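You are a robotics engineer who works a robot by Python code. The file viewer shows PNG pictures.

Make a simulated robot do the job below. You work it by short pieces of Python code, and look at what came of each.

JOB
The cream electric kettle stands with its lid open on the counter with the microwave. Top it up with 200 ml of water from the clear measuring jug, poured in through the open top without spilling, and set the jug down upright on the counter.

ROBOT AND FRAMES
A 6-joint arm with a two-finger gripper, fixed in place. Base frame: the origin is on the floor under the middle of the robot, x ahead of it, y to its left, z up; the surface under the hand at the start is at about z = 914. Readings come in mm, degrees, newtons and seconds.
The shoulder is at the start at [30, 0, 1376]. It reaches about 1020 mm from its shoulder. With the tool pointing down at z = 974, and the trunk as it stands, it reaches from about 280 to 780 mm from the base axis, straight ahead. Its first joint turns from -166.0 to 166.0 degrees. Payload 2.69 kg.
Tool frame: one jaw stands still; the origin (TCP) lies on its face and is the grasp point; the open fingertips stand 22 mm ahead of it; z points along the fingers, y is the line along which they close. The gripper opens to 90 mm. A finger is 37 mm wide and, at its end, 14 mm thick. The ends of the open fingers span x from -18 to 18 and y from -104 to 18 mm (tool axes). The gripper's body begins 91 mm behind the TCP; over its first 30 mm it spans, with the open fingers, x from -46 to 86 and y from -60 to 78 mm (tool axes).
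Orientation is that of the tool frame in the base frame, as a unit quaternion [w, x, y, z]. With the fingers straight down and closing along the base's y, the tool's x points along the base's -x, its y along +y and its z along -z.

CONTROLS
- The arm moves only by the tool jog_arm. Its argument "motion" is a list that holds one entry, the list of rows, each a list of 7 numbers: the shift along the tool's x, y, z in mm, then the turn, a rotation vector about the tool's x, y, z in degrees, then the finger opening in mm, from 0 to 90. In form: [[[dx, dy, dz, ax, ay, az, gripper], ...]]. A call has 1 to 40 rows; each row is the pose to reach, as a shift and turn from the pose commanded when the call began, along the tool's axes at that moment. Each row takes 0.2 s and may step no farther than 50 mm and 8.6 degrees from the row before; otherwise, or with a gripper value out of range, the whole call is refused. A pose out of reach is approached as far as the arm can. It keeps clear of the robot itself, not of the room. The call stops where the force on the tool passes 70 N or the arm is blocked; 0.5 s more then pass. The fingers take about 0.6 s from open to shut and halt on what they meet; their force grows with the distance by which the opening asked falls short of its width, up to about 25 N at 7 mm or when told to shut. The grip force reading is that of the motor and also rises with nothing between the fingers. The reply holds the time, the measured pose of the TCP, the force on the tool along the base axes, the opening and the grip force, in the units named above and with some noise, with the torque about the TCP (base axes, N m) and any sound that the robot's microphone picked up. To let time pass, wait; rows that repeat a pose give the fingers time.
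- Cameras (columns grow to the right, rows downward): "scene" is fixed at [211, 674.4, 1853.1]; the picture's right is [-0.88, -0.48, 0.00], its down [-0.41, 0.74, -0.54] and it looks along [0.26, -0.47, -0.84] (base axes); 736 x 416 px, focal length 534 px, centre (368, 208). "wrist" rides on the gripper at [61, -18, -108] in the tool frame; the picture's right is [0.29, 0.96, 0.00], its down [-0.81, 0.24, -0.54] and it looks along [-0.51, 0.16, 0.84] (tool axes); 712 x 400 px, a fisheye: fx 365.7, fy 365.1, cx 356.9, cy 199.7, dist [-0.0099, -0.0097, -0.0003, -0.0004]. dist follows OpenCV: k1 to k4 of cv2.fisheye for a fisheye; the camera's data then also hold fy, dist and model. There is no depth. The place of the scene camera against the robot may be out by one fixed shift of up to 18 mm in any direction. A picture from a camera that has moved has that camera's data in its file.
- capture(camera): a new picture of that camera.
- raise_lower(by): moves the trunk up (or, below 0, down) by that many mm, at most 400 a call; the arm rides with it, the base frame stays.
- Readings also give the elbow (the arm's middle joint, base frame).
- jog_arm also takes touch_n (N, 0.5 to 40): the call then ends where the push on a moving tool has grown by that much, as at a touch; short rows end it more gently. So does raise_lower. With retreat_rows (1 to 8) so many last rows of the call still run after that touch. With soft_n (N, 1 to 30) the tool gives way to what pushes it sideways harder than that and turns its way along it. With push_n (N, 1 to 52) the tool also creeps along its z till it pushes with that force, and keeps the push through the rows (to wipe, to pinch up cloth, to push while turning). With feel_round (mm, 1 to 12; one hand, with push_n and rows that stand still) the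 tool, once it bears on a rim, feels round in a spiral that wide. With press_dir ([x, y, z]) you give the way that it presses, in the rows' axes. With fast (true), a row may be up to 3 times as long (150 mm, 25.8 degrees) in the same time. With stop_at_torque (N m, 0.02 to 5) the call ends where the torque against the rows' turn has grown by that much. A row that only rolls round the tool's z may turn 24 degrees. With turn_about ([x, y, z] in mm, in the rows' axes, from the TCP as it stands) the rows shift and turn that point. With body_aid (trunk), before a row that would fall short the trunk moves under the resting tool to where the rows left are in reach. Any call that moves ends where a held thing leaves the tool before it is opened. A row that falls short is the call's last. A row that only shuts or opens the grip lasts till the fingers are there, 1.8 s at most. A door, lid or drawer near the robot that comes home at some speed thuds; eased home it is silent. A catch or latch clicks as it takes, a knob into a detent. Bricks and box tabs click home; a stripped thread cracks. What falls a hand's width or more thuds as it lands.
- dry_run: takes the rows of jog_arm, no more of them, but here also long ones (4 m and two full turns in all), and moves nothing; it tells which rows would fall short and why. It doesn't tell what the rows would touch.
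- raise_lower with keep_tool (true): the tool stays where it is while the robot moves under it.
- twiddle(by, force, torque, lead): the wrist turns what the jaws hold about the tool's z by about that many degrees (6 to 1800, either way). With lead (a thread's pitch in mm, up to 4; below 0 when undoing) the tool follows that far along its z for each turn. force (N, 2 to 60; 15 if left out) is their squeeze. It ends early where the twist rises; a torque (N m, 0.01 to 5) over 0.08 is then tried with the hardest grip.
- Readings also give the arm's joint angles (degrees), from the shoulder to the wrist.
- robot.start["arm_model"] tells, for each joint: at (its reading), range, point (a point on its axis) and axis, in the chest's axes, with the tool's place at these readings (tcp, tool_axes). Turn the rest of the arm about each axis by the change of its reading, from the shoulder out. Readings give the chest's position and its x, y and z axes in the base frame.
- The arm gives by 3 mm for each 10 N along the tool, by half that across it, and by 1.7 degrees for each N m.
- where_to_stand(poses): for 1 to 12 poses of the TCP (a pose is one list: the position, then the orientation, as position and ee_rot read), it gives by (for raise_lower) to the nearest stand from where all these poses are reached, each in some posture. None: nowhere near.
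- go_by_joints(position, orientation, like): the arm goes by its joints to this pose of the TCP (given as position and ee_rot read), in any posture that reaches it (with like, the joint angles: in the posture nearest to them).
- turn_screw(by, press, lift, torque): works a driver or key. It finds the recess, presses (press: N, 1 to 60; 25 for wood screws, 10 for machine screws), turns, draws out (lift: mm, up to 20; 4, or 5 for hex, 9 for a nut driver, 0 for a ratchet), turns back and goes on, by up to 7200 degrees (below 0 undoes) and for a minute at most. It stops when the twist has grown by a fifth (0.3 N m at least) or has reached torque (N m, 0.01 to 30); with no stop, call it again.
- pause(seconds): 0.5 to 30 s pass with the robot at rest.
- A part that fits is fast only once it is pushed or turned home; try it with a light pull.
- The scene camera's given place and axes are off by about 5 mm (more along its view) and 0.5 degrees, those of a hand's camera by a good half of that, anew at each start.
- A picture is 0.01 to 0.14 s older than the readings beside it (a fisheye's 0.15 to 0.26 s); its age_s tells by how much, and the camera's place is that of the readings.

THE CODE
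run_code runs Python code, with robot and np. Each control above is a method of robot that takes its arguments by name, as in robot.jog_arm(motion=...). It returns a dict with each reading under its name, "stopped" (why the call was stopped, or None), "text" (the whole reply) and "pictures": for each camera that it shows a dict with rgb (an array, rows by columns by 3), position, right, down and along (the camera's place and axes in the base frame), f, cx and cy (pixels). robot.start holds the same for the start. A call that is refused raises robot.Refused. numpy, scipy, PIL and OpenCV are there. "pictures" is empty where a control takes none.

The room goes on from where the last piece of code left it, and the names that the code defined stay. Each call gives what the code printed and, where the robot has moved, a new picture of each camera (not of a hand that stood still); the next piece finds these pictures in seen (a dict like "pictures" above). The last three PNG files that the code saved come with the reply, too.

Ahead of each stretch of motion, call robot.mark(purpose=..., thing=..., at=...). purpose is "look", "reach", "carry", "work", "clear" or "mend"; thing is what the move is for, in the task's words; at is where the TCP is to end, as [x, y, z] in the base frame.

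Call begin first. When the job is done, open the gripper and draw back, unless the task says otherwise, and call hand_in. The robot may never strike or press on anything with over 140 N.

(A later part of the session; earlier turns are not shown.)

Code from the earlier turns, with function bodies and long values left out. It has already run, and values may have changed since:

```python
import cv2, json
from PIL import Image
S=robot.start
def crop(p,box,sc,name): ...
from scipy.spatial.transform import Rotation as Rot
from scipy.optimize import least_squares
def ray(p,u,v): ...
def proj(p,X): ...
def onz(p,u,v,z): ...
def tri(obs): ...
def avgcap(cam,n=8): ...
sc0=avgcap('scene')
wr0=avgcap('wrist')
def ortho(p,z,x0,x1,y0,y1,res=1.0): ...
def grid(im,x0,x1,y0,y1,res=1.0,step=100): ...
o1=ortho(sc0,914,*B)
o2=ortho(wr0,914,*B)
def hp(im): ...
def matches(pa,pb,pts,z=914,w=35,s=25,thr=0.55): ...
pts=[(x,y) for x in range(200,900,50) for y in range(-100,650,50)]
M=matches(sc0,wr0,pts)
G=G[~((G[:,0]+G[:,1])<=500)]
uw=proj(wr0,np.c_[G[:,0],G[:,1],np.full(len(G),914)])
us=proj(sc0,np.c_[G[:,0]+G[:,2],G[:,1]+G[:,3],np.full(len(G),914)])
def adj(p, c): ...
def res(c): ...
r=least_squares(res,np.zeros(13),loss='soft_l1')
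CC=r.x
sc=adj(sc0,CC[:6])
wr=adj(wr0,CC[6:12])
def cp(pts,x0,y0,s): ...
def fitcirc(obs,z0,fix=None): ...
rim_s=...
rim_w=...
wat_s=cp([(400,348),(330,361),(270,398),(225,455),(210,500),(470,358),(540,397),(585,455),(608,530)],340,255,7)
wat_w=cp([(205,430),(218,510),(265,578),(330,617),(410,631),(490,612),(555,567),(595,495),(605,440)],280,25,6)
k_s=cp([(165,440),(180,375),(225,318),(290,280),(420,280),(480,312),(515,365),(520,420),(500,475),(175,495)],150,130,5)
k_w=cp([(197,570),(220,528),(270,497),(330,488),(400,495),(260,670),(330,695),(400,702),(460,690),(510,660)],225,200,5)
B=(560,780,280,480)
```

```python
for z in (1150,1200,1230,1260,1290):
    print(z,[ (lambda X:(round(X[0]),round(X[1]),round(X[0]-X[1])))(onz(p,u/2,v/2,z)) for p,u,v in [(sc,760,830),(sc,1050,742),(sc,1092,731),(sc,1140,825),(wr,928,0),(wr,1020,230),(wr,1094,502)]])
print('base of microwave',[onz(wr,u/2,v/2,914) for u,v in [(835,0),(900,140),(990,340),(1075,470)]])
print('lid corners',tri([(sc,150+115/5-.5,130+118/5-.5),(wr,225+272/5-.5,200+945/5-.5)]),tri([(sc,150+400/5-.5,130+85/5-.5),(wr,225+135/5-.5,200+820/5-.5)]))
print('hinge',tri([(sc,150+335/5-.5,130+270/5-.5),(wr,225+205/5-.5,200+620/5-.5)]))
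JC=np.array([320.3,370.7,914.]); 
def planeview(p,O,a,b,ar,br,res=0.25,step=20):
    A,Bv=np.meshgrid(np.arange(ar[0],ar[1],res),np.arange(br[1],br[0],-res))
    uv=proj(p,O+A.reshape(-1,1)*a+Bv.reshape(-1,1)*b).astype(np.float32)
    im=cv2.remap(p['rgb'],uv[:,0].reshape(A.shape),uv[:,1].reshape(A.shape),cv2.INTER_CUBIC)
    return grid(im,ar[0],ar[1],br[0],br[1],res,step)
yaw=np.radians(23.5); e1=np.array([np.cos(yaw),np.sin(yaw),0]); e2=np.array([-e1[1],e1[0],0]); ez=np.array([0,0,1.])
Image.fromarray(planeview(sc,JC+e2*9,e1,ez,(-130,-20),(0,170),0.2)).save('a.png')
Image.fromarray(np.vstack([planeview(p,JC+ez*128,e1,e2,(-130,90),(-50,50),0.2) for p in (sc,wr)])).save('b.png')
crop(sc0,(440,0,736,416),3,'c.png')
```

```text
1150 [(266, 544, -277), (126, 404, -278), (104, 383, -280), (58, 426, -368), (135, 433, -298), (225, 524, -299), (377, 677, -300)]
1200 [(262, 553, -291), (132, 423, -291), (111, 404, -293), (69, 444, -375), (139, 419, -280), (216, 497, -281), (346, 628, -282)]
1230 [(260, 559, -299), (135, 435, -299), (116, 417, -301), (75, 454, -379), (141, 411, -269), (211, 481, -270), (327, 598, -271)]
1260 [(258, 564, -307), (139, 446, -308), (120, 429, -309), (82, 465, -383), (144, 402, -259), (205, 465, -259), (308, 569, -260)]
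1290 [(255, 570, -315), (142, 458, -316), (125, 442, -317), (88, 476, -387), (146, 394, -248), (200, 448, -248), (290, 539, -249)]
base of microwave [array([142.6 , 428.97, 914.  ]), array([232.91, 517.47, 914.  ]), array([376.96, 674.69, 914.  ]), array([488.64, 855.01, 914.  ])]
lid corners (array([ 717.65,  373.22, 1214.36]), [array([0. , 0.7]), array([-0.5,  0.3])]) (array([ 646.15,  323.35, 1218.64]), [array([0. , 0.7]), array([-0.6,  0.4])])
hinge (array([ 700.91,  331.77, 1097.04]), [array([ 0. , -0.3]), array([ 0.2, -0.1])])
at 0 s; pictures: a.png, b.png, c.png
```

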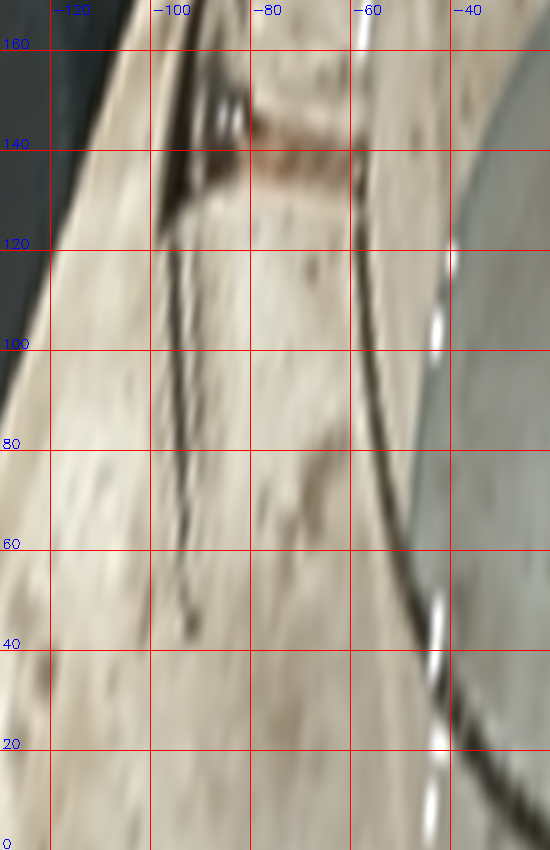

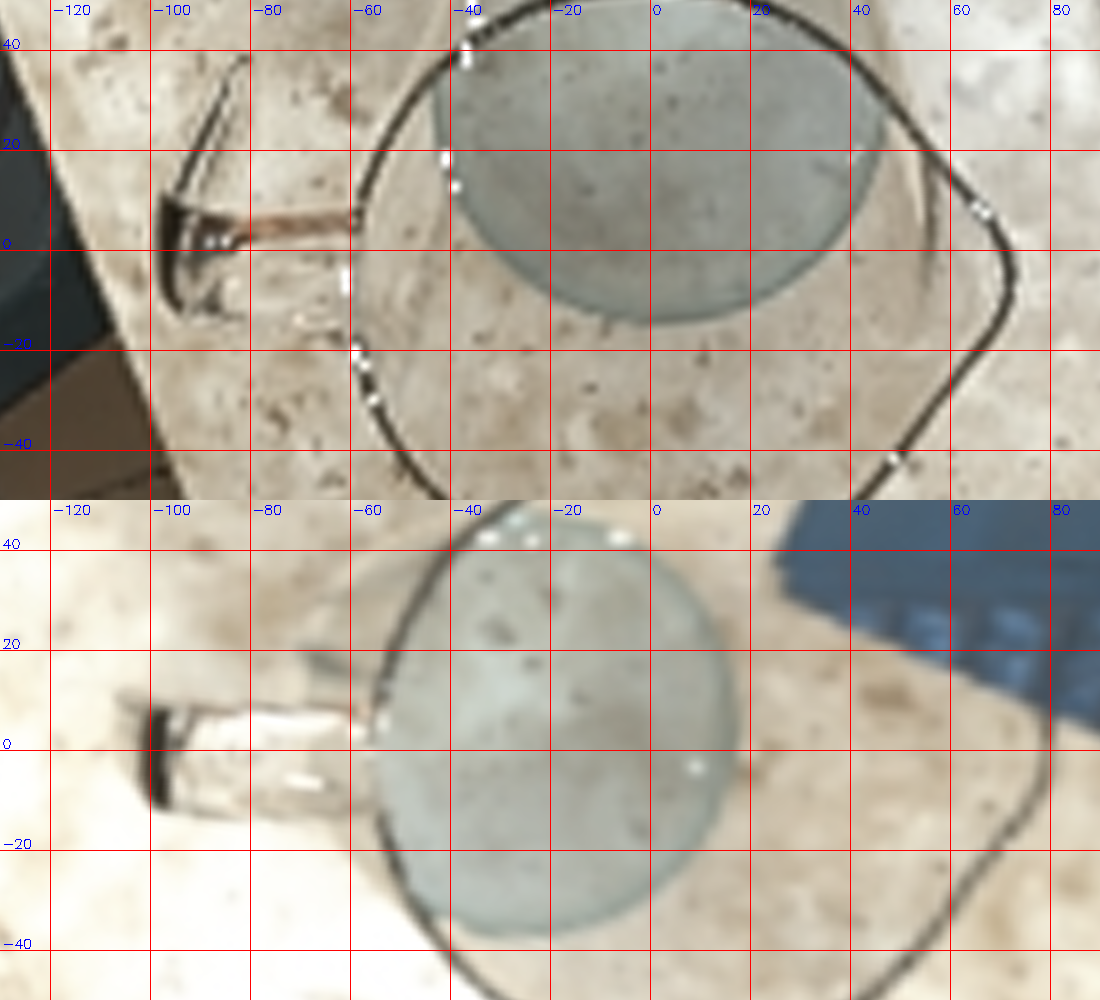

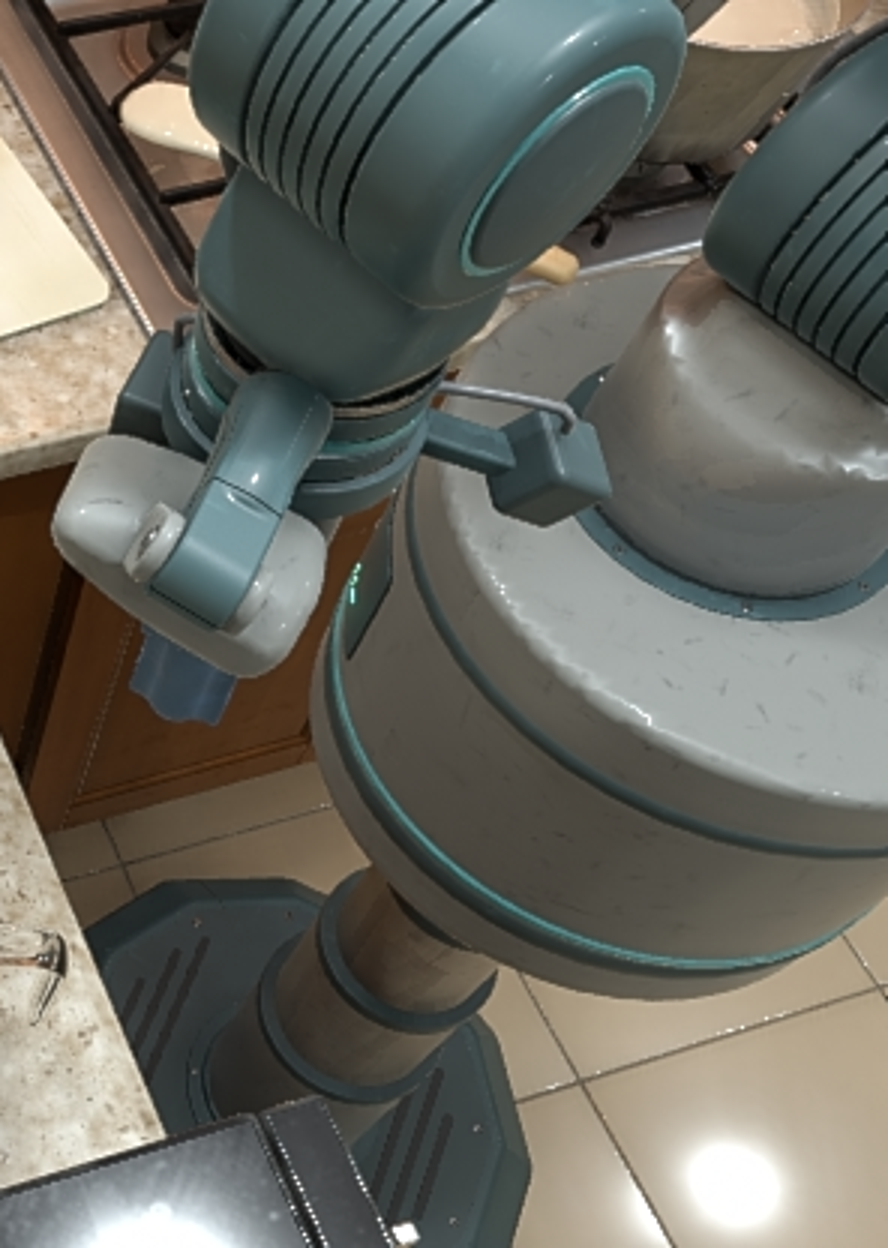

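```python
AM=S['arm_model']; CH=np.array(S['chest position']); CA=np.array(S['chest axes']).T
def q2R(q): return Rot.from_quat([q[1],q[2],q[3],q[0]]).as_matrix()
def R2q(R): q=Rot.from_matrix(R).as_quat(); return [q[3],q[0],q[1],q[2]]
def fk(q,dz=0):
    R=np.eye(3);t=np.zeros(3);pts=[];axs=[]
    for i in range(7):
        p=np.array(AM['point'][i]);a=np.array(AM['axis'][i])
        pts.append(R@p+t);axs.append(R@a)
        if np.linalg.norm(a)<0.5: continue
        Ri=Rot.from_rotvec(a/np.linalg.norm(a)*np.radians(q[i]-AM['at'][i])).as_matrix()
        t=t+R@(p-Ri@p);R=R@Ri
    W=lambda x:CH+CA@x+[0,0,dz]
    return W(R@np.array(AM['tcp'])+t),CA@R@np.array(AM['tool_axes']).T,[W(p) for p in pts],[CA@a for a in axs]
def ik(P,R,q0,dz=0):
    idx=[0,1,3,4,5,6]
    def f(x):
        q=np.zeros(7);q[idx]=x;p,r,_,_=fk(q,dz)
        return np.r_[p-P,200*Rot.from_matrix(R.T@r).as_rotvec()]
    r=least_squares(f,np.array(q0)[idx]);q=np.zeros(7);q[idx]=r.x
    return q,np.linalg.norm(r.fun)
def toolR(yaw,p):
    y=np.radians(yaw);p=np.radians(p)
    z=np.array([np.cos(p)*np.cos(y),np.cos(p)*np.sin(y),-np.sin(p)]);yy=np.array([-np.sin(y),np.cos(y),0])
    return np.c_[np.cross(yy,z),yy,z]
def jugR(yaw,t): return Rot.from_euler('ZY',[yaw,t],degrees=True).as_matrix()
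P0=np.array(S['position']);R0=q2R(S['ee_rot'])
# pad in tool frame
def ontool(p,u,v,P,R,y=0):
    d=R.T@ray(p,u,v);o=R.T@(p['position']-P);return o+d*(y-o[1])/d[1]
for u,v in [(745,268),(700,385),(695,655),(768,505),(700,520)]: print(ontool(wr0,u/2,v/2,P0,R0))
Image.fromarray(planeview(wr0,P0,R0[:,2],R0[:,0],(-70,40),(-40,40),0.15,10)).save('a.png')
body=cp([(345,600),(328,670),(365,790),(470,895),(580,945),(700,965),(800,950),(870,915)],440,0,3)
def f(q): return [np.hypot(*(onz(sc,u,v,q[0])[:2]-[q[2],0]))-q[1] for u,v in body]
r=least_squares(f,[1100,180,0]);print('body',r.x,np.std(r.fun))
YAW=24.0
lip=np.array([73,0,145.])
for p in (30,40,45,55):
    tj=np.array([-90,10,100.])
    Pg=JC+jugR(YAW,0)@tj;Rg=toolR(YAW,p)
    for dz in (-100,0,90):
        q,e=ik(Pg,Rg,[-80,30,0,135,-80,45,120],dz); w=fk(q,dz)[2][5]
        print('p',p,'dz',dz,'grasp',q.round(),round(e),'wrist',w.round(),round(np.hypot(*w[:2])))
        for ph in (-20,-35):
            qq=q
            for t in (0,25,50,65,78):
                Rj=jugR(ph,t);L=np.array([656,384,1135])-20*jugR(ph,0)[:,0]
                qq,e=ik(L+Rj@(tj-lip),toolR(ph,p+t),qq,dz)
                if t in(50,78):print('     ',ph,t,qq.round(),round(e))
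```

```text
[18.92  0.    6.97]
[-8.44  0.   11.96]
[ -7.17   0.   -52.8 ]
[ 19.01   0.   -53.62]
[ -6.17   0.   -28.98]
body [1000.5   171.93    1.48] 2.518613803993041
p 30 dz -100 grasp [ -87.   51.    0.  147. -125.   70.  197.] 0 wrist [  46.  259. 1133.] 263
      -20 50 [-46.  38.   0.  75. -10.  63.  71.] 0
      -20 78 [-34.  54.   0.  37.  15.  99.  55.] 0
      -35 50 [-47.  46.   0.  60. -10.  73.  85.] 0
      -35 78 [-34.  57.   0.  33.  17.  97.  70.] 0
p 30 dz 0 grasp [ -87.   69.    0.  138. -127.   74.  204.] 0 wrist [  46.  259. 1133.] 263
      -20 50 [-46.  43.   0.  81. -12.  52.  73.] 0
      -20 78 [-34.  55.   0.  50.  14.  85.  51.] 0
      -35 50 [-47.  51.   0.  67. -11.  62.  88.] 0
      -35 78 [-34.  57.   0.  47.  17.  83.  65.] 0
p 30 dz 90 grasp [ -87.   83.    0.  126. -128.   76.  206.] 0 wrist [  46.  259. 1133.] 263
      -20 50 [-46.  51.   0.  83. -13.  43.  76.] 0
      -20 78 [-34.  60.   0.  55.  15.  76.  49.] 0
      -35 50 [-47.  57.   0.  68. -12.  54.  90.] 0
      -35 78 [-34.  62.   0.  52.  17.  74.  63.] 0
p 40 dz -100 grasp [ -82.   44.    0.  148. -129.   57.  192.] 0 wrist [  67.  269. 1167.] 277
      -20 50 [-43.  40.   0.  70.  -0.  70.  63.] 0
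      -20 78 [-31.  64.   0.  20.  23. 113.  57.] 0
      -35 50 [-44.  47.   0.  57.  -0.  76.  79.] 0
      -35 78 [-31.  63.   0.  23.  26. 105.  70.] 0
p 40 dz 0 grasp [ -82.   63.    0.  140. -134.   64.  201.] 0 wrist [  67.  269. 1167.] 277
      -20 50 [-43.  46.   0.  76.  -0.  58.  63.] 0
      -20 78 [-31.  62.   0.  40.  22.  96.  50.] 0
      -35 50 [-44.  52.   0.  64.  -0.  64.  79.] 0
      -35 78 [-31.  61.   0.  41.  25.  90.  63.] 0
p 40 dz 90 grasp [ -82.   77.    0.  130. -135.   67.  204.] 0 wrist [  67.  269. 1167.] 277
      -20 50 [-43.  53.   0.  78.  -0.  49.  63.] 0
      -20 78 [-31.  66.   0.  45.  21.  87.  47.] 0
      -35 50 [-44.  58.   0.  66.  -0.  56.  79.] 0
      -35 78 [-31.  66.   0.  46.  26.  82.  59.] 0
p 45 dz -100 grasp [ -80.   41.    0.  148. -130.   50.  189.] 0 wrist [  80.  275. 1182.] 286
      -20 50 [-41.  42.   0.  67.   5.  73.  60.] 0
      -20 78 [-30.  69.   0.  12.  29. 118.  60.] 4
      -35 50 [-42.  48.   0.  56.   5.  77.  76.] 0
      -35 78 [-30.  69.   0.  12.  32. 111.  73.] 0
p 45 dz 0 grasp [ -80.   60.    0.  140. -137.   58.  199.] 0 wrist [  80.  275. 1182.] 286
      -20 50 [-41.  47.   0.  74.   5.  62.  59.] 0
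      -20 78 [-30.  66.   0.  33.  25. 102.  51.] 0
      -35 50 [-42.  52.   0.  63.   5.  66.  75.] 0
      -35 78 [-30.  64.   0.  37.  30.  94.  63.] 0
p 45 dz 90 grasp [ -80.   74.    0.  131. -138.   62.  203.] 0 wrist [  80.  275. 1182.] 286
      -20 50 [-41.  54.   0.  75.   5.  53.  58.] 0
      -20 78 [-30.  70.   0.  39.  25.  94.  47.] 0
      -35 50 [-42.  59.   0.  65.   6.  58.  74.] 0
      -35 78 [-30.  69.   0.  42.  30.  86.  58.] 0
p 55 dz -100 grasp [ -75.   35.    0.  146. -131.   36.  182.] 0 wrist [ 109.  288. 1209.] 308
      -20 50 [-38.  46.   0.  62.  13.  81.  56.] 0
      -20 78 [-28.  71.   0.  12.  38. 120.  62.] 15
      -35 50 [-39.  50.   0.  53.  15.  82.  71.] 0
      -35 78 [-27.  71.   0.  12.  42. 113.  74.] 6
p 55 dz 0 grasp [ -75.   54.    0.  140. -141.   45.  196.] 0 wrist [ 109.  288. 1209.] 308
      -20 50 [-38.  51.   0.  68.  14.  70.  53.] 0
      -20 78 [-28.  78.   0.  12.  35. 116.  57.] 3
      -35 50 [-39.  55.   0.  60.  15.  70.  68.] 0
      -35 78 [-27.  70.   0.  28.  38. 102.  63.] 0
p 55 dz 90 grasp [ -75.   69.    0.  131. -145.   50.  201.] 0 wrist [ 109.  288. 1209.] 308
      -20 50 [-38.  57.   0.  69.  14.  62.  51.] 0
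      -20 78 [-28.  83.   0.  15.  33. 110.  52.] 0
      -35 50 [-39.  61.   0.  62.  16.  63.  66.] 0
      -35 78 [-27.  75.   0.  32.  37.  95.  58.] 0
at 0 s; pictures: a.png
```

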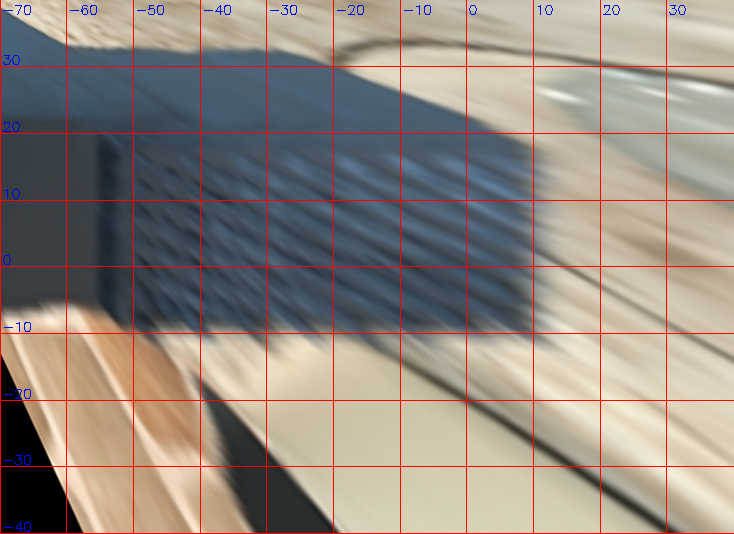

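```python
FL=np.diag([-1.,-1,1])
def TR(yaw,p): return toolR(yaw,p)@FL
PIT=42
tj=np.array([-89,-10.5,92.])
Pg=JC+jugR(YAW,0)@tj;Rg=TR(YAW,PIT)
Ppre=JC+jugR(YAW,0)@(tj+[-38,-12,55])
for dz in (0,50,80):
    qg,e=ik(Pg,Rg,[-80,60,0,135,-130,60,20],dz);qp,e2_=ik(Ppre,Rg,qg,dz)
    print(dz,qg.round(),qp.round(),fk(qp,dz)[2][5].round())
    for ph in (-10,-20):
        qq=qg
        for t in (0,20,40,55,70,80):
            Rj=jugR(ph,t);L=np.array([656,384,1135])-20*jugR(ph,0)[:,0]
            if t<50: L=L+(50-t)/50*(np.array([0,0,20])-90*jugR(ph,0)[:,0])
            qq,e=ik(L+Rj@(tj-lip),TR(ph,PIT+t),qq,dz); print('    ',ph,t,qq.round(),round(e))
# volume model
def rin(z): return 50.2+(z-44.5)*(57.8-50.2)/(145.5-44.5)
zz=np.arange(4.25,145.5,0.5)
def vol(t,h):
    # water below plane: -x sin t + z cos t <= h (cone only)
    t=np.radians(max(t,1e-3));r=rin(zz);x0=np.clip((zz*np.cos(t)-h)/np.sin(t)/r,-1,1)
    return np.sum(r*r*(np.arccos(x0)-x0*np.sqrt(1-x0*x0)))*0.5/1000
print('V0',vol(0,44.5))
for t in range(50,86,3):
    print(t,[round(vol(t,-rl*np.sin(np.radians(t))+145*np.cos(np.radians(t)))) for rl in (58,71)])
for u,v in [(232,200),(225,460),(195,462),(235,320)]: print(ontool(wr0,u/2,v/2,P0,R0,-90))
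def pose7(P,R): return [float(x) for x in list(P)+R2q(R)]
Lp=np.array([656,384,1135])-20*jugR(-15,0)[:,0]
print(robot.where_to_stand(poses=[pose7(Ppre,Rg),pose7(Pg,Rg),pose7(Pg+[0,0,60],Rg),pose7(Lp+jugR(-15,80)@(tj-lip),TR(-15,PIT+80))])['text'])
print(robot.capture(camera='wrist')['text'])
```

```text
0 [ -78.   64.    0.  141. -138.   65.   22.] [ -85.   55.    0.  151. -134.   64.   25.] [  52.  227. 1220.]
     -10 0 [-68.  50.   0. 112. -86.  47. -24.] 0
     -10 20 [-58.  40.   0. 110. -55.  32. -64.] 0
     -10 40 [ -46.   38.    0.   97.  -10.   41. -117.] 0
     -10 55 [ -38.   43.    0.   81.    6.   61. -135.] 0
     -10 70 [ -33.   51.    0.   62.   15.   84. -141.] 0
     -10 80 [ -30.   61.    0.   43.   20.  101. -141.] 0
     -20 0 [-69.  55.   0.  97. -68.  53. -35.] 0
     -20 20 [-60.  45.   0.  98. -44.  41. -65.] 0
     -20 40 [ -48.   42.    0.   89.  -10.   47. -105.] 0
     -20 55 [ -40.   45.    0.   77.    7.   62. -124.] 0
     -20 70 [ -33.   52.    0.   61.   18.   81. -131.] 0
     -20 80 [ -29.   60.    0.   45.   24.   96. -132.] 0
50 [ -78.   72.    0.  136. -139.   67.   24.] [ -85.   65.    0.  146. -135.   67.   29.] [  52.  227. 1220.]
     -10 0 [-68.  57.   0. 110. -89.  47. -18.] 0
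     -10 20 [-58.  45.   0. 109. -63.  29. -55.] 0
     -10 40 [ -46.   42.    0.   97.  -11.   36. -115.] 0
     -10 55 [ -38.   46.    0.   83.    6.   56. -135.] 0
     -10 70 [ -33.   54.    0.   64.   15.   79. -142.] 0
     -10 80 [ -30.   63.    0.   46.   20.   96. -143.] 0
     -20 0 [-69.  61.   0.  94. -70.  52. -31.] 0
     -20 20 [-60.  50.   0.  97. -48.  38. -60.] 0
     -20 40 [ -48.   46.    0.   90.  -11.   42. -104.] 0
     -20 55 [ -40.   49.    0.   78.    7.   57. -124.] 0
     -20 70 [ -33.   55.    0.   63.   18.   77. -133.] 0
     -20 80 [ -29.   62.    0.   48.   24.   92. -134.] 0
80 [ -78.   77.    0.  132. -139.   68.   25.] [ -85.   70.    0.  142. -136.   68.   30.] [  52.  227. 1220.]
     -10 0 [-68.  61.   0. 108. -91.  47. -16.] 0
     -10 20 [-58.  49.   0. 108. -67.  28. -50.] 0
     -10 40 [ -46.   45.    0.   97.  -12.   33. -114.] 0
     -10 55 [ -38.   49.    0.   83.    7.   53. -136.] 0
     -10 70 [ -33.   56.    0.   65.   15.   76. -143.] 0
     -10 80 [ -30.   65.    0.   47.   20.   94. -144.] 0
     -20 0 [-69.  65.   0.  92. -72.  52. -29.] 0
     -20 20 [-60.  54.   0.  96. -51.  37. -57.] 0
     -20 40 [ -48.   49.    0.   90.  -12.   39. -103.] 0
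     -20 55 [ -40.   51.    0.   79.    7.   54. -125.] 0
     -20 70 [ -33.   57.    0.   64.   18.   74. -134.] 0
     -20 80 [ -29.   64.    0.   49.   24.   89. -136.] 0
V0 301.5648486296898
50 [586, 453]
53 [524, 382]
56 [457, 313]
59 [390, 249]
62 [326, 191]
65 [265, 139]
68 [210, 94]
71 [158, 56]
74 [112, 27]
77 [72, 7]
80 [38, 0]
83 [12, 0]
[ 13.4  -90.    -3.15]
[-38.58 -90.   -11.23]
[-31.01 -90.   -21.51]
[-10.9  -90.    -2.62]
by: None
taken
at 0 s; pictures: scene, wrist
```

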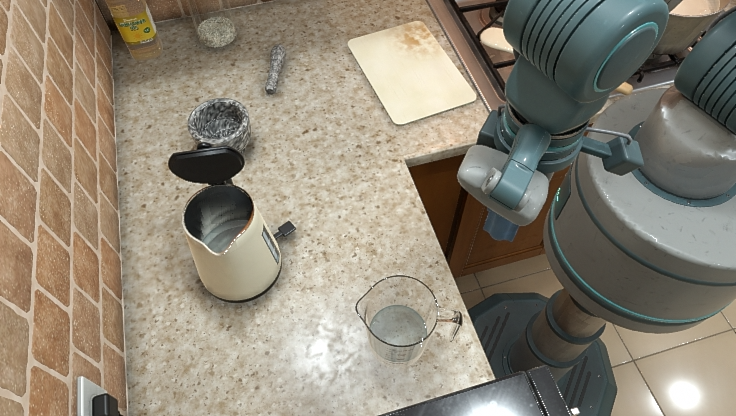

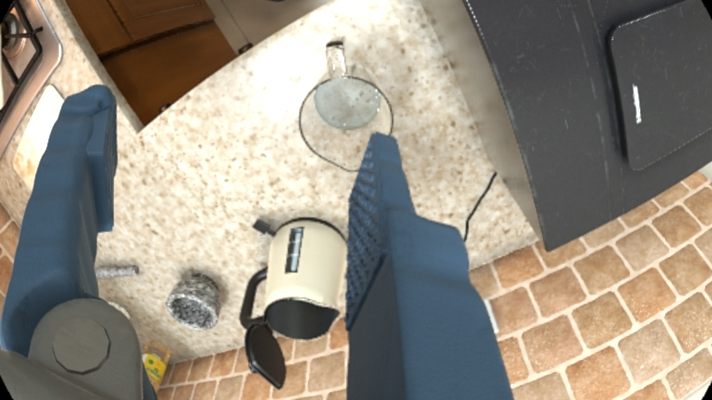

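```python
import time
t0=time.time()
for p in (30,42,50,58,66):
    out=[]
    for off in ([0,0,0],[-25,-8,45],[0,0,60]):
        out.append(robot.where_to_stand(poses=[pose7(JC+jugR(YAW,0)@(tj+off),TR(YAW,p))])['text'])
    for ph in (-15,-35):
        Lp=np.array([656,384,1135])-20*jugR(ph,0)[:,0]
        out.append(robot.where_to_stand(poses=[pose7(Lp+jugR(ph,74)@(tj-lip),TR(ph,p+74))])['text'])
    print(p,out,time.time()-t0)
```

```text
30 ['by: 0.0', 'by: 0.0', 'by: 0.0', 'by: 0.0', 'by: 0.0'] 0.29994940757751465
42 ['by: 0.0', 'by: -400.0', 'by: 0.0', 'by: 0.0', 'by: 0.0'] 0.604701042175293
50 ['by: 0.0', 'by: -400.0', 'by: 0.0', 'by: None', 'by: 0.0'] 0.9026660919189453
58 ['by: 0.0', 'by: -300.0', 'by: 0.0', 'by: None', 'by: None'] 1.1799073219299316
66 ['by: 0.0', 'by: 0.0', 'by: 0.0', 'by: None', 'by: None'] 1.4509527683258057
at 0 s; pictures: scene, wrist
```

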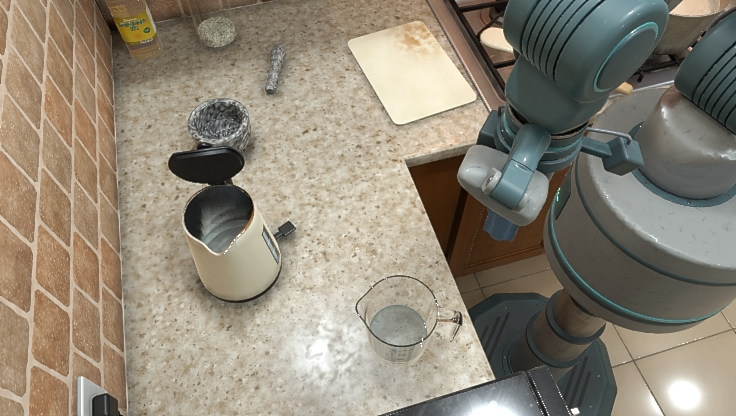

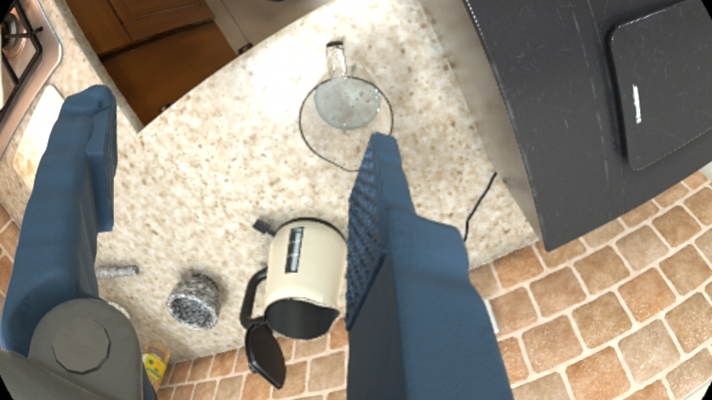

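```python
PIT=33
tj=np.array([-90,-10.5,90.])
Rg=TR(YAW,PIT);Pg=JC+jugR(YAW,0)@tj
Ppre=JC+jugR(YAW,0)@(tj+[-38,-10,35])
qg,_=ik(Pg,Rg,[-80,60,0,135,-130,60,20]);qp,_=ik(Ppre,Rg,qg);print(qg.round(),qp.round())
q0=np.array(S['joint angles'])
def rows(poses,P,R):
    return [[float(x) for x in np.r_[R.T@(p-P),np.degrees(Rot.from_matrix(R.T@r).as_rotvec()),g]] for p,r,g in poses]
def steps(poses,P,R):
    ps=[(P,R,0)]+list(poses)
    return max(np.linalg.norm(b[0]-a[0]) for a,b in zip(ps,ps[1:])),max(np.degrees(Rot.from_matrix(a[1].T@b[1]).magnitude()) for a,b in zip(ps,ps[1:]))
def box(x,y,z,n=4): return np.array([[a,b,c] for a in np.linspace(*x,n) for b in np.linspace(*y,n) for c in np.linspace(*z,n)])
def hand(g): return np.vstack([box((-18,18),(0,20),(-90,22),6),box((-18,18),(-g-20,-g),(-90,22),6),box((-46,86),(-60,78),(-121,-91)),box((-60,70),(-70,80),(-290,-121)),box((-30,30),(0,78),(-91,-50))])
def dmw(X):
    a=(X[:,0]-X[:,1]+286)/1.414;b=(480-X[:,0]-X[:,1])/1.414;c=X[:,2]-1200
    D=np.c_[a,b,c];return np.where((D<0).all(1),D.max(1),np.linalg.norm(np.maximum(D,0),axis=1)).min()
def djug(X):
    D=np.c_[np.hypot(*(X[:,:2]-JC[:2]).T)-(rin(np.minimum(X[:,2],1060)-914)+2.5),X[:,2]-1060]
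    return np.where((D<0).all(1),D.max(1),np.linalg.norm(np.maximum(D,0),axis=1)).min()
HP=JC+np.vstack([box((-98,-88),(-10,10),(42,140),6),box((-98,-58),(-10,10),(130,142),5)])@jugR(YAW,0).T
def dh(X): return np.linalg.norm(X[:,None]-HP[None],axis=2).min()
def ease(s): s=np.clip(s,0,1); return s*s*(3-2*s)
N=34;path=[]
off0=P0-fk(q0)[0]
for i in range(1,N+1):
    s=ease(i/N);q=q0+(qp-q0)*s;P,R,pts,_=fk(q);P=P+off0*(1-s);g=90-40*s
    path.append((P,R,g));X=P+hand(g)@R.T
    if i%2==0: print(i,P.round(),R[:,2].round(2),'mw',round(dmw(X)),'jug',round(djug(X)),'h',round(dh(X)),'wrist r',round(np.hypot(*pts[5][:2])))
print(steps(path,P0,R0))
print(robot.dry_run(motion=[rows(path+[(Pg,Rg,50),(Pg+[0,0,40],Rg,50)],P0,R0)])['text'])
```

```text
[ -83.   70.    0.  139. -132.   75.   26.] [ -90.   66.    0.  146. -127.   74.   31.]
2 [ 226.  353. 1380.] [ 0.01 -0.03 -1.  ] mw 180 jug 298 h 302 wrist r 420
4 [ 229.  343. 1364.] [ 0.03 -0.1  -0.99] mw 170 jug 281 h 285 wrist r 425
6 [ 234.  328. 1341.] [ 0.08 -0.2  -0.98] mw 162 jug 256 h 259 wrist r 430
8 [ 242.  309. 1315.] [ 0.15 -0.32 -0.94] mw 146 jug 229 h 231 wrist r 435
10 [ 253.  289. 1290.] [ 0.25 -0.44 -0.87] mw 123 jug 203 h 207 wrist r 436
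12 [ 266.  272. 1267.] [ 0.37 -0.52 -0.77] mw 118 jug 180 h 188 wrist r 432
14 [ 281.  260. 1248.] [ 0.51 -0.56 -0.65] mw 86 jug 162 h 161 wrist r 423
16 [ 293.  258. 1229.] [ 0.66 -0.53 -0.53] mw 48 jug 137 h 131 wrist r 407
18 [ 302.  263. 1210.] [ 0.78 -0.45 -0.43] mw 21 jug 121 h 109 wrist r 386
20 [ 303.  274. 1187.] [ 0.88 -0.31 -0.37] mw 21 jug 103 h 98 wrist r 360
22 [ 297.  287. 1160.] [ 0.93 -0.16 -0.34] mw 19 jug 76 h 88 wrist r 333
24 [ 283.  298. 1132.] [ 0.93 -0.   -0.36] mw 5 jug 48 h 67 wrist r 304
26 [ 265.  305. 1103.] [ 0.91  0.13 -0.4 ] mw 30 jug 22 h 35 wrist r 278
28 [ 245.  306. 1077.] [ 0.86  0.23 -0.45] mw 35 jug 12 h 14 wrist r 254
30 [ 228.  304. 1057.] [ 0.82  0.29 -0.5 ] mw 48 jug 22 h 14 wrist r 236
32 [ 216.  301. 1044.] [ 0.78  0.33 -0.53] mw 51 jug 38 h 12 wrist r 225
34 [ 212.  300. 1039.] [ 0.77  0.34 -0.54] mw 53 jug 43 h 11 wrist r 221
(np.float64(17.413882943156835), np.float64(9.16484578708106))
would fall short: row 27, 28, 29, 30, 31, 32, 33, 34, 35, 36 (row 27: joint 3 at its end (1 is at the shoulder); short by 6.0 mm and 129.0 degrees; another posture of the arm reaches the last pose; with body_aid the robot looks for a place from which the rows are in reach)
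at 0 s; pictures: scene, wrist
```

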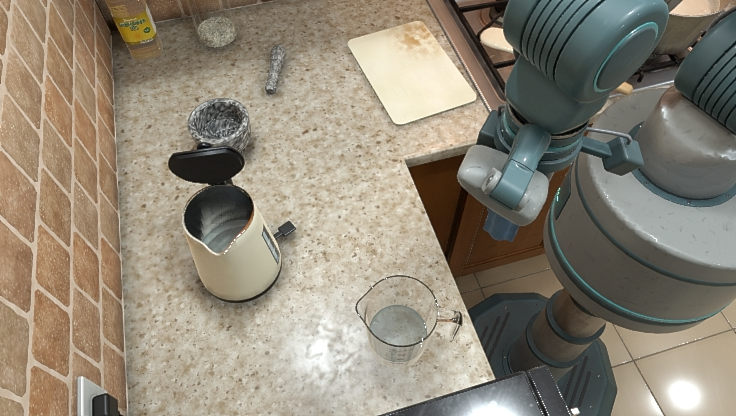

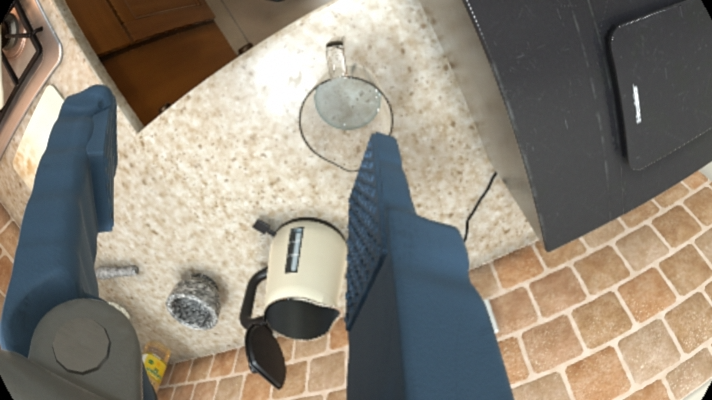

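```python
def approach(PIT,dz,pre,N=38,bulge=14,verbose=False):
    Rg=TR(YAW,PIT);Ppre=JC+jugR(YAW,0)@(tj+pre)
    qp,_=ik(Ppre,Rg,[-80,60,0,135,-130,60,20],dz);path=[];mins=[]
    for i in range(1,N+1):
        s=ease(i/N);q=q0+(qp-q0)*s;q[0]+=bulge*4*s*(1-s);q[1]-=5*4*s*(1-s)
        P,R,pts,_=fk(q,dz);P=P+off0*(1-s);g=90-40*s
        path.append((P,R,g));X=P+hand(g)@R.T;mins.append((dmw(X),djug(X),dh(X)))
        if verbose and i%2==0: print(i,P.round(),q.round(),np.round(mins[-1]),round(np.hypot(*pts[5][:2])))
    return path,qp,np.min(mins,0)
for PIT in (33,40):
  for dz in (0,50,90):
    for pre in ([-38,-10,35],[-25,-8,20]):
        path,qp,m=approach(PIT,dz,pre);Rg=TR(YAW,PIT)
        pp=[(p-[0,0,dz],r,g) for p,r,g in path+[(Pg,Rg,50),(Pg+[0,0,40],Rg,50)]]
        print(PIT,dz,pre,qp.round(),m.round(),robot.dry_run(motion=[rows(pp,P0,R0)])['text'])
```

```text
33 0 [-38, -10, 35] [ -90.   66.    0.  146. -127.   74.   31.] [10.  2.  4.] would fall short: row 32, 33, 34, 35, 36, 37, 38, 39, 40 (row 32: joint 3 at its end (1 is at the shoulder); short by 7.0 mm and 123.0 degrees; another posture of the arm reaches the last pose; with body_aid the robot looks for a place from which the rows are in reach)
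33 0 [-25, -8, 20] [ -87.   68.    0.  144. -129.   75.   29.] [  8. -11.   5.] would fall short: row 32, 33, 34, 35, 36, 37, 38, 39, 40 (row 32: joint 3 at its end (1 is at the shoulder); short by 7.0 mm and 111.0 degrees; another posture of the arm reaches the last pose; with body_aid the robot looks for a place from which the rows are in reach)
33 50 [-38, -10, 35] [ -90.   74.    0.  141. -128.   75.   33.] [1. 2. 7.] would fall short: row 32, 33, 34, 35, 36, 37, 38, 39, 40 (row 32: joint 3 at its end (1 is at the shoulder); short by 7.0 mm and 108.0 degrees; another posture of the arm reaches the last pose; with body_aid the robot looks for a place from which the rows are in reach)
33 50 [-25, -8, 20] [ -87.   76.    0.  138. -129.   76.   31.] [  3. -11.   9.] would fall short: row 32, 33, 34, 35, 36, 37, 38, 39, 40 (row 32: joint 3, 4 at its end (1 is at the shoulder); short by 7.0 mm and 93.0 degrees; another posture of the arm reaches the last pose; with body_aid the robot looks for a place from which the rows are in reach)
33 90 [-38, -10, 35] [ -90.   80.    0.  135. -128.   76.   34.] [ 6.  5. 11.] would fall short: row 32, 33, 34, 35, 36, 37, 38, 39, 40 (row 32: the arm can't take that pose from this posture; short by 11.0 mm and 170.0 degrees; another posture of the arm reaches the last pose; with body_aid the robot looks for a place from which the rows are in reach)
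33 90 [-25, -8, 20] [ -87.   82.    0.  133. -130.   76.   32.] [-1. -8.  9.] would fall short: row 32, 33, 34, 35, 36, 37, 38, 39, 40 (row 32: the arm can't take that pose from this posture; short by 11.0 mm and 169.0 degrees; another posture of the arm reaches the last pose; with body_aid the robot looks for a place from which the rows are in reach)
40 0 [-38, -10, 35] [ -86.   61.    0.  148. -133.   67.   28.] [19.  1.  3.] would fall short: row 32, 33, 34, 35, 36, 37, 38, 39, 40 (row 32: joint 3 at its end (1 is at the shoulder); short by 7.0 mm and 116.0 degrees; another posture of the arm reaches the last pose; with body_aid the robot looks for a place from which the rows are in reach)
40 0 [-25, -8, 20] [ -84.   63.    0.  146. -134.   68.   27.] [ 17. -12.   6.] would fall short: row 32, 33, 34, 35, 36, 37, 38, 39, 40 (row 32: joint 3 at its end (1 is at the shoulder); short by 7.0 mm and 104.0 degrees; another posture of the arm reaches the last pose; with body_aid the robot looks for a place from which the rows are in reach)
40 50 [-38, -10, 35] [ -86.   70.    0.  143. -134.   70.   31.] [20. -0.  6.] would fall short: row 31, 32, 33, 34, 35, 36, 37, 38, 39, 40 (row 31: joint 3 at its end (1 is at the shoulder); short by 7.0 mm and 104.0 degrees; another posture of the arm reaches the last pose; with body_aid the robot looks for a place from which the rows are in reach)
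40 50 [-25, -8, 20] [ -84.   72.    0.  140. -135.   70.   29.] [  9. -13.   9.] would fall short: row 31, 32, 33, 34, 35, 36, 37, 38, 39, 40 (row 31: joint 3, 4 at its end (1 is at the shoulder); short by 9.0 mm and 92.0 degrees; another posture of the arm reaches the last pose; with body_aid the robot looks for a place from which the rows are in reach)
40 90 [-38, -10, 35] [ -86.   76.    0.  138. -134.   71.   32.] [17.  3. 11.] would fall short: row 31, 32, 33, 34, 35, 36, 37, 38, 39, 40 (row 31: joint 3, 4 at its end (1 is at the shoulder); short by 8.0 mm and 99.0 degrees; another posture of the arm reaches the last pose; with body_aid the robot looks for a place from which the rows are in reach)
40 90 [-25, -8, 20] [ -84.   78.    0.  135. -136.   71.   30.] [  3. -10.   9.] would fall short: row 31, 32, 33, 34, 35, 36, 37, 38, 39, 40 (row 31: joint 4 at its end (1 is at the shoulder); short by 8.0 mm and 96.0 degrees; another posture of the arm reaches the last pose; with body_aid the robot looks for a place from which the rows are in reach)
at 0 s; pictures: scene, wrist
```

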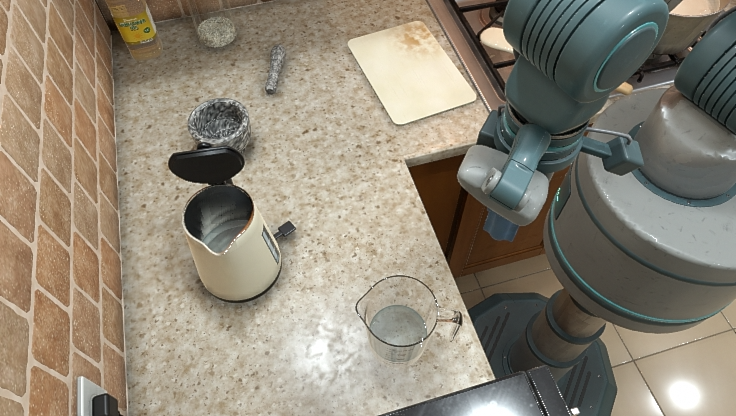

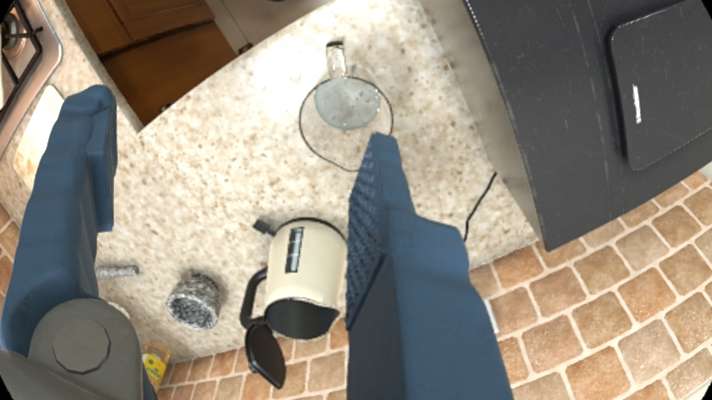

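```python
def rows(poses,P,R):
    out=[];prev=np.zeros(3)
    for p,r,g in poses:
        v=np.degrees(Rot.from_matrix(R.T@r).as_rotvec());n=np.linalg.norm(v)
        if n>90:
            v2=v*(n-360)/n
            if np.linalg.norm(v2-prev)<np.linalg.norm(v-prev): v=v2
        prev=v;out.append([float(x) for x in np.r_[R.T@(p-P),v,g]])
    return out
from scipy.optimize import minimize
PIT=35;Rg=TR(YAW,PIT)
pre=np.array([-40,-12,28]);Ppre=JC+jugR(YAW,0)@(tj+pre)
qp,_=ik(Ppre,Rg,[-80,60,0,135,-130,60,20]);print(qp)
def qs(b,s):
    q=q0+(qp-q0)*s;q[[0,1,3,4,5,6]]+=b[:6]*4*s*(1-s)+b[6:]*4*s*(1-s)*(2*s-1);return q
def cost(b):
    out=[];Pp,Rp=P0,R0
    for s in np.linspace(0,1,21)[1:]:
        q=qs(b,s);P,R,pts,_=fk(q);X=P+hand(90-40*s)@R.T
        out+=[max(0,55-dmw(X)),max(0,35-djug(X)),max(0,min(30,12+150*(1-s))-dh(X)),3*max(0,q[3]-max(143,q0[3]+(qp[3]-q0[3])*s)),max(0,225-np.hypot(*pts[5][:2]))]
        out+=list((P-Pp)*0.25)+list(np.degrees(Rot.from_matrix(Rp.T@R).as_rotvec())*0.6);Pp,Rp=P,R
    return np.r_[out,b*0.05]
r=least_squares(cost,np.zeros(12),diff_step=None,x_scale=5,max_nfev=30);bb=r.x;print(bb)
N=38;path=[]
def trap(u,a=0.3):
    u=np.clip(u,0,1);v=1/(1-a)
    return v*u*u/(2*a) if u<a else (1-v*(1-u)**2/(2*a) if u>1-a else v*(u-a/2))
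for i in range(1,N+1):
    s=trap(i/N);q=qs(bb,s);P,R,pts,_=fk(q);P=P+off0*(1-s);g=90-40*s
    path.append((P,R,g));X=P+hand(g)@R.T
    if i%2==0: print(i,P.round(),q.round(),'mw',round(dmw(X)),'jug',round(djug(X)),'h',round(dh(X)),'wrist r',round(np.hypot(*pts[5][:2])))
print(steps(path,P0,R0),np.linalg.norm(np.diff(np.array(rows(path,P0,R0))[:,3:6],axis=0),axis=1).max())
print(robot.dry_run(motion=[rows(path+[(Pg,Rg,50),(Pg+[0,0,40],Rg,50)],P0,R0)])['text'])
```

```text
[ -89.36   66.08    0.    146.53 -128.72   72.6    30.89]
[-0.18 -3.52  6.25  3.82  1.82 -0.02 -1.22 -3.03  6.7   1.75  6.67  0.16]
2 [ 226.  354. 1382.] [-62.   3.   0. 117.  -1.  60.  61.] mw 181 jug 301 h 305 wrist r 420
4 [ 229.  349. 1371.] [-62.   5.   0. 118.  -3.  60.  61.] mw 174 jug 289 h 293 wrist r 423
6 [ 233.  339. 1353.] [-63.   6.   0. 119.  -7.  60.  60.] mw 164 jug 269 h 272 wrist r 427
8 [ 238.  323. 1329.] [-64.   9.   0. 121. -13.  60.  58.] mw 159 jug 244 h 247 wrist r 430
10 [ 243.  300. 1303.] [-66.  12.   0. 123. -20.  60.  56.] mw 136 jug 217 h 219 wrist r 430
12 [ 250.  272. 1278.] [-68.  16.   0. 126. -28.  62.  54.] mw 120 jug 193 h 197 wrist r 424
14 [ 258.  245. 1260.] [-70.  21.   0. 130. -37.  63.  52.] mw 116 jug 181 h 186 wrist r 411
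16 [ 267.  223. 1247.] [-72.  25.   0. 133. -47.  65.  50.] mw 92 jug 170 h 162 wrist r 393
18 [ 277.  210. 1239.] [-74.  29.   0. 137. -56.  67.  47.] mw 64 jug 165 h 153 wrist r 372
20 [ 287.  206. 1231.] [-77.  33.   0. 140. -65.  69.  45.] mw 50 jug 167 h 151 wrist r 348
22 [ 293.  212. 1221.] [-79.  38.   0. 143. -75.  71.  43.] mw 61 jug 167 h 151 wrist r 324
24 [ 294.  227. 1204.] [-81.  42.   0. 145. -85.  72.  40.] mw 56 jug 146 h 144 wrist r 300
26 [ 288.  247. 1179.] [-83.  47.   0. 147. -95.  73.  38.] mw 39 jug 113 h 125 wrist r 277
28 [ 274.  267. 1145.] [ -85.   53.    0.  148. -105.   74.   36.] mw 45 jug 75 h 82 wrist r 258
30 [ 256.  282. 1110.] [ -87.   57.    0.  148. -113.   74.   34.] mw 52 jug 33 h 36 wrist r 243
32 [ 239.  291. 1078.] [ -88.   61.    0.  148. -120.   74.   33.] mw 59 jug 23 h 2 wrist r 233
34 [ 224.  295. 1053.] [ -89.   64.    0.  147. -125.   73.   32.] mw 56 jug 29 h 9 wrist r 226
36 [ 214.  297. 1037.] [ -89.   65.    0.  147. -128.   73.   31.] mw 55 jug 42 h 15 wrist r 222
38 [ 211.  297. 1032.] [ -89.   66.    0.  147. -129.   73.   31.] mw 55 jug 46 h 13 wrist r 220
(np.float64(21.419207778767408), np.float64(8.10491195211353)) 8.116727926900456
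would fall short: row 27, 28, 29, 30, 31, 32, 33, 34, 35 (row 27: joint 3 at its end (1 is at the shoulder); short by 9.0 mm and 4.0 degrees; another posture of the arm reaches the last pose; with body_aid the robot looks for a place from which the rows are in reach)
at 0 s; pictures: scene, wrist
```

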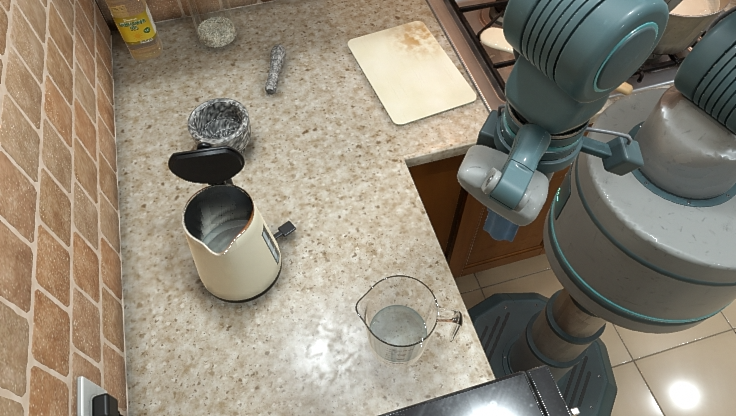

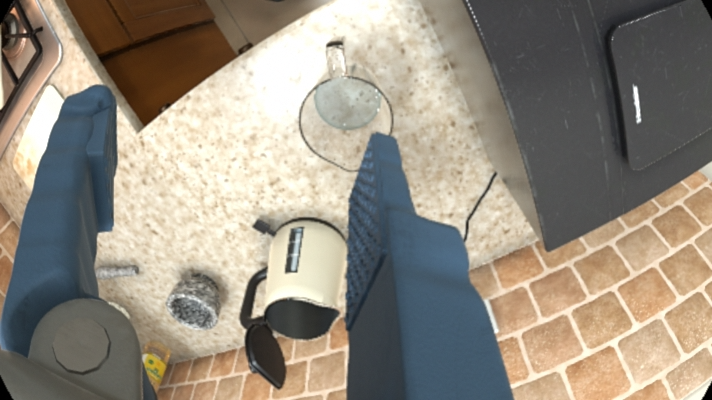

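```python
for nm,pp in [('top edge',[(440,470),(445,540),(480,620),(560,700),(680,765),(800,800),(880,805)]),('ring',[(410,490),(415,570),(460,660),(550,750),(680,820),(800,850),(880,850)])]:
    body=cp(pp,440,0,3)
    r=least_squares(lambda q:[np.hypot(*(onz(sc,u,v,q[0])[:2]-[1.5,1.5]))-q[1] for u,v in body],[1100,180]);print(nm,r.x,np.std(r.fun))
PIT=33;Rg=TR(YAW,PIT)
pre=np.array([-36,-12,22]);Ppre=JC+jugR(YAW,0)@(tj+pre);Rpre=TR(YAW-3,PIT-1)
qp,_=ik(Ppre,Rpre,[-80,60,0,135,-130,60,20]);print(qp)
def hand(g): return np.vstack([box((-18,18),(0,20),(-90,22),6),box((-18,18),(-g-20,-g),(-90,22),6),box((-46,86),(-60,78),(-121,-91)),box((-55,60),(-60,60),(-200,-121)),box((-30,30),(0,78),(-91,-50))])
def dh2(P,R,g):
    T=(HP-P)@R;d=[]
    for lo,hi in (([-18,0,-90],[18,20,22]),([-18,-g-20,-90],[18,-g,22])):
        D=np.maximum(np.array(lo)-T,T-np.array(hi));d.append(np.where((D<0).all(1),D.max(1),np.linalg.norm(np.maximum(D,0),axis=1)).min())
    return min(d)
def cost(b):
    out=[];Pp,Rp=P0,R0
    for s in np.linspace(0,1,41)[1:]:
        q=qs(b,s);P,R,pts,_=fk(q);g=90-35*s;X=P+hand(g)@R.T
        out+=[max(0,45-dmw(X)),max(0,130-dmw(pts[5][None])),2*max(0,30-djug(X)),2*max(0,min(25,11+100*(1-s))-dh2(P,R,g)),30*max(0,q[3]-144.5),max(0,225-np.hypot(*pts[5][:2]))]
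        out+=list((P-Pp)*0.5)+list(np.degrees(Rot.from_matrix(Rp.T@R).as_rotvec())*1.2);Pp,Rp=P,R
    return np.r_[out,b*0.05]
r=least_squares(cost,np.zeros(12),x_scale=5,max_nfev=40);bb=r.x;print(bb)
N=38;path=[]
for i in range(1,N+1):
    s=trap(i/N,0.27);q=qs(bb,s);P,R,pts,_=fk(q);P=P+off0*(1-s);g=90-35*s
    path.append((P,R,g));X=P+hand(g)@R.T
    if i%2==0 or i>26: print(i,P.round(),q.round(),'mw',round(dmw(X)),round(dmw(pts[5][None])),'jug',round(djug(X)),'h',round(dh2(P,R,g)),'wrist r',round(np.hypot(*pts[5][:2])))
print(steps(path,P0,R0),np.linalg.norm(np.diff(np.array(rows(path,P0,R0))[:,3:6],axis=0),axis=1).max())
print(robot.dry_run(motion=[rows(path+[(Pg,Rg,50),(Pg+[0,0,40],Rg,50)],P0,R0)])['text'])
```

```text
top edge [1176.31  161.06] 3.8935804719319496
ring [1149.91  169.68] 1.500324538449897
[ -91.06   68.2     0.    143.72 -123.39   72.72   31.36]
[-22.51  -2.75  10.38   3.46  -6.39  17.86 -17.03  20.26  -1.52  11.14   6.94  24.53]
2 [ 225.  353. 1385.] [-62.   3.   0. 118.  -1.  60.  61.] mw 183 437 jug 303 h 307 wrist r 416
4 [ 224.  346. 1379.] [-63.   2.   0. 119.  -4.  59.  60.] mw 180 430 jug 297 h 300 wrist r 410
6 [ 222.  335. 1367.] [-65.   2.   0. 122.  -9.  58.  59.] mw 173 414 jug 286 h 287 wrist r 401
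8 [ 217.  323. 1349.] [-68.   3.   0. 125. -16.  57.  58.] mw 162 389 jug 269 h 267 wrist r 392
10 [ 207.  310. 1323.] [-73.   5.   0. 129. -24.  56.  57.] mw 145 350 jug 244 h 242 wrist r 383
12 [ 195.  298. 1292.] [-79.   9.   0. 132. -32.  56.  58.] mw 105 303 jug 216 h 211 wrist r 376
14 [ 183.  287. 1262.] [-85.  15.   0. 135. -40.  56.  60.] mw 64 256 jug 192 h 183 wrist r 367
16 [ 174.  276. 1234.] [-91.  22.   0. 138. -47.  57.  62.] mw 45 214 jug 175 h 159 wrist r 355
18 [ 169.  267. 1209.] [-96.  29.   0. 140. -55.  59.  63.] mw 54 185 jug 161 h 141 wrist r 339
20 [ 167.  261. 1186.] [-101.   37.    0.  142.  -62.   61.   65.] mw 59 173 jug 150 h 126 wrist r 320
22 [ 169.  260. 1165.] [-104.   44.    0.  143.  -69.   63.   65.] mw 48 176 jug 137 h 111 wrist r 297
24 [ 173.  262. 1143.] [-107.   51.    0.  144.  -77.   65.   64.] mw 44 186 jug 120 h 94 wrist r 274
26 [ 178.  267. 1119.] [-107.   58.    0.  144.  -86.   67.   61.] mw 45 196 jug 99 h 73 wrist r 253
27 [ 182.  270. 1106.] [-106.   60.    0.  144.  -91.   68.   59.] mw 44 198 jug 85 h 62 wrist r 244
28 [ 185.  274. 1092.] [-105.   63.    0.  145.  -96.   69.   56.] mw 44 199 jug 74 h 48 wrist r 236
29 [ 189.  277. 1079.] [-104.   65.    0.  144. -100.   70.   53.] mw 44 197 jug 67 h 35 wrist r 230
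30 [ 193.  281. 1066.] [-102.   66.    0.  144. -105.   71.   49.] mw 43 195 jug 59 h 27 wrist r 226
31 [ 197.  284. 1056.] [-100.   67.    0.  144. -109.   71.   46.] mw 43 191 jug 51 h 20 wrist r 224
32 [ 201.  287. 1047.] [ -98.   68.    0.  144. -112.   72.   43.] mw 44 187 jug 47 h 15 wrist r 224
33 [ 204.  290. 1040.] [ -96.   68.    0.  144. -116.   72.   39.] mw 45 183 jug 46 h 16 wrist r 224
34 [ 207.  293. 1035.] [ -94.   68.    0.  144. -118.   72.   37.] mw 45 179 jug 45 h 17 wrist r 225
35 [ 210.  296. 1031.] [ -93.   68.    0.  144. -121.   73.   34.] mw 45 176 jug 44 h 17 wrist r 226
36 [ 212.  297. 1028.] [ -92.   68.    0.  144. -122.   73.   33.] mw 45 174 jug 43 h 15 wrist r 227
37 [ 214.  299. 1026.] [ -91.   68.    0.  144. -123.   73.   32.] mw 46 172 jug 42 h 15 wrist r 228
38 [ 214.  299. 1026.] [ -91.   68.    0.  144. -123.   73.   31.] mw 46 172 jug 42 h 14 wrist r 228
(np.float64(17.96809853554823), np.float64(7.351194180619365)) 7.489451910510255
would fall short: row 29, 30, 31, 32, 33, 34, 35, 36, 37, 38 (row 29: the arm would meet the robot's body; short by 10.0 mm and 5.0 degrees; another posture of the arm reaches the last pose; with body_aid the robot looks for a place from which the rows are in reach)
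at 0 s; pictures: scene, wrist
```

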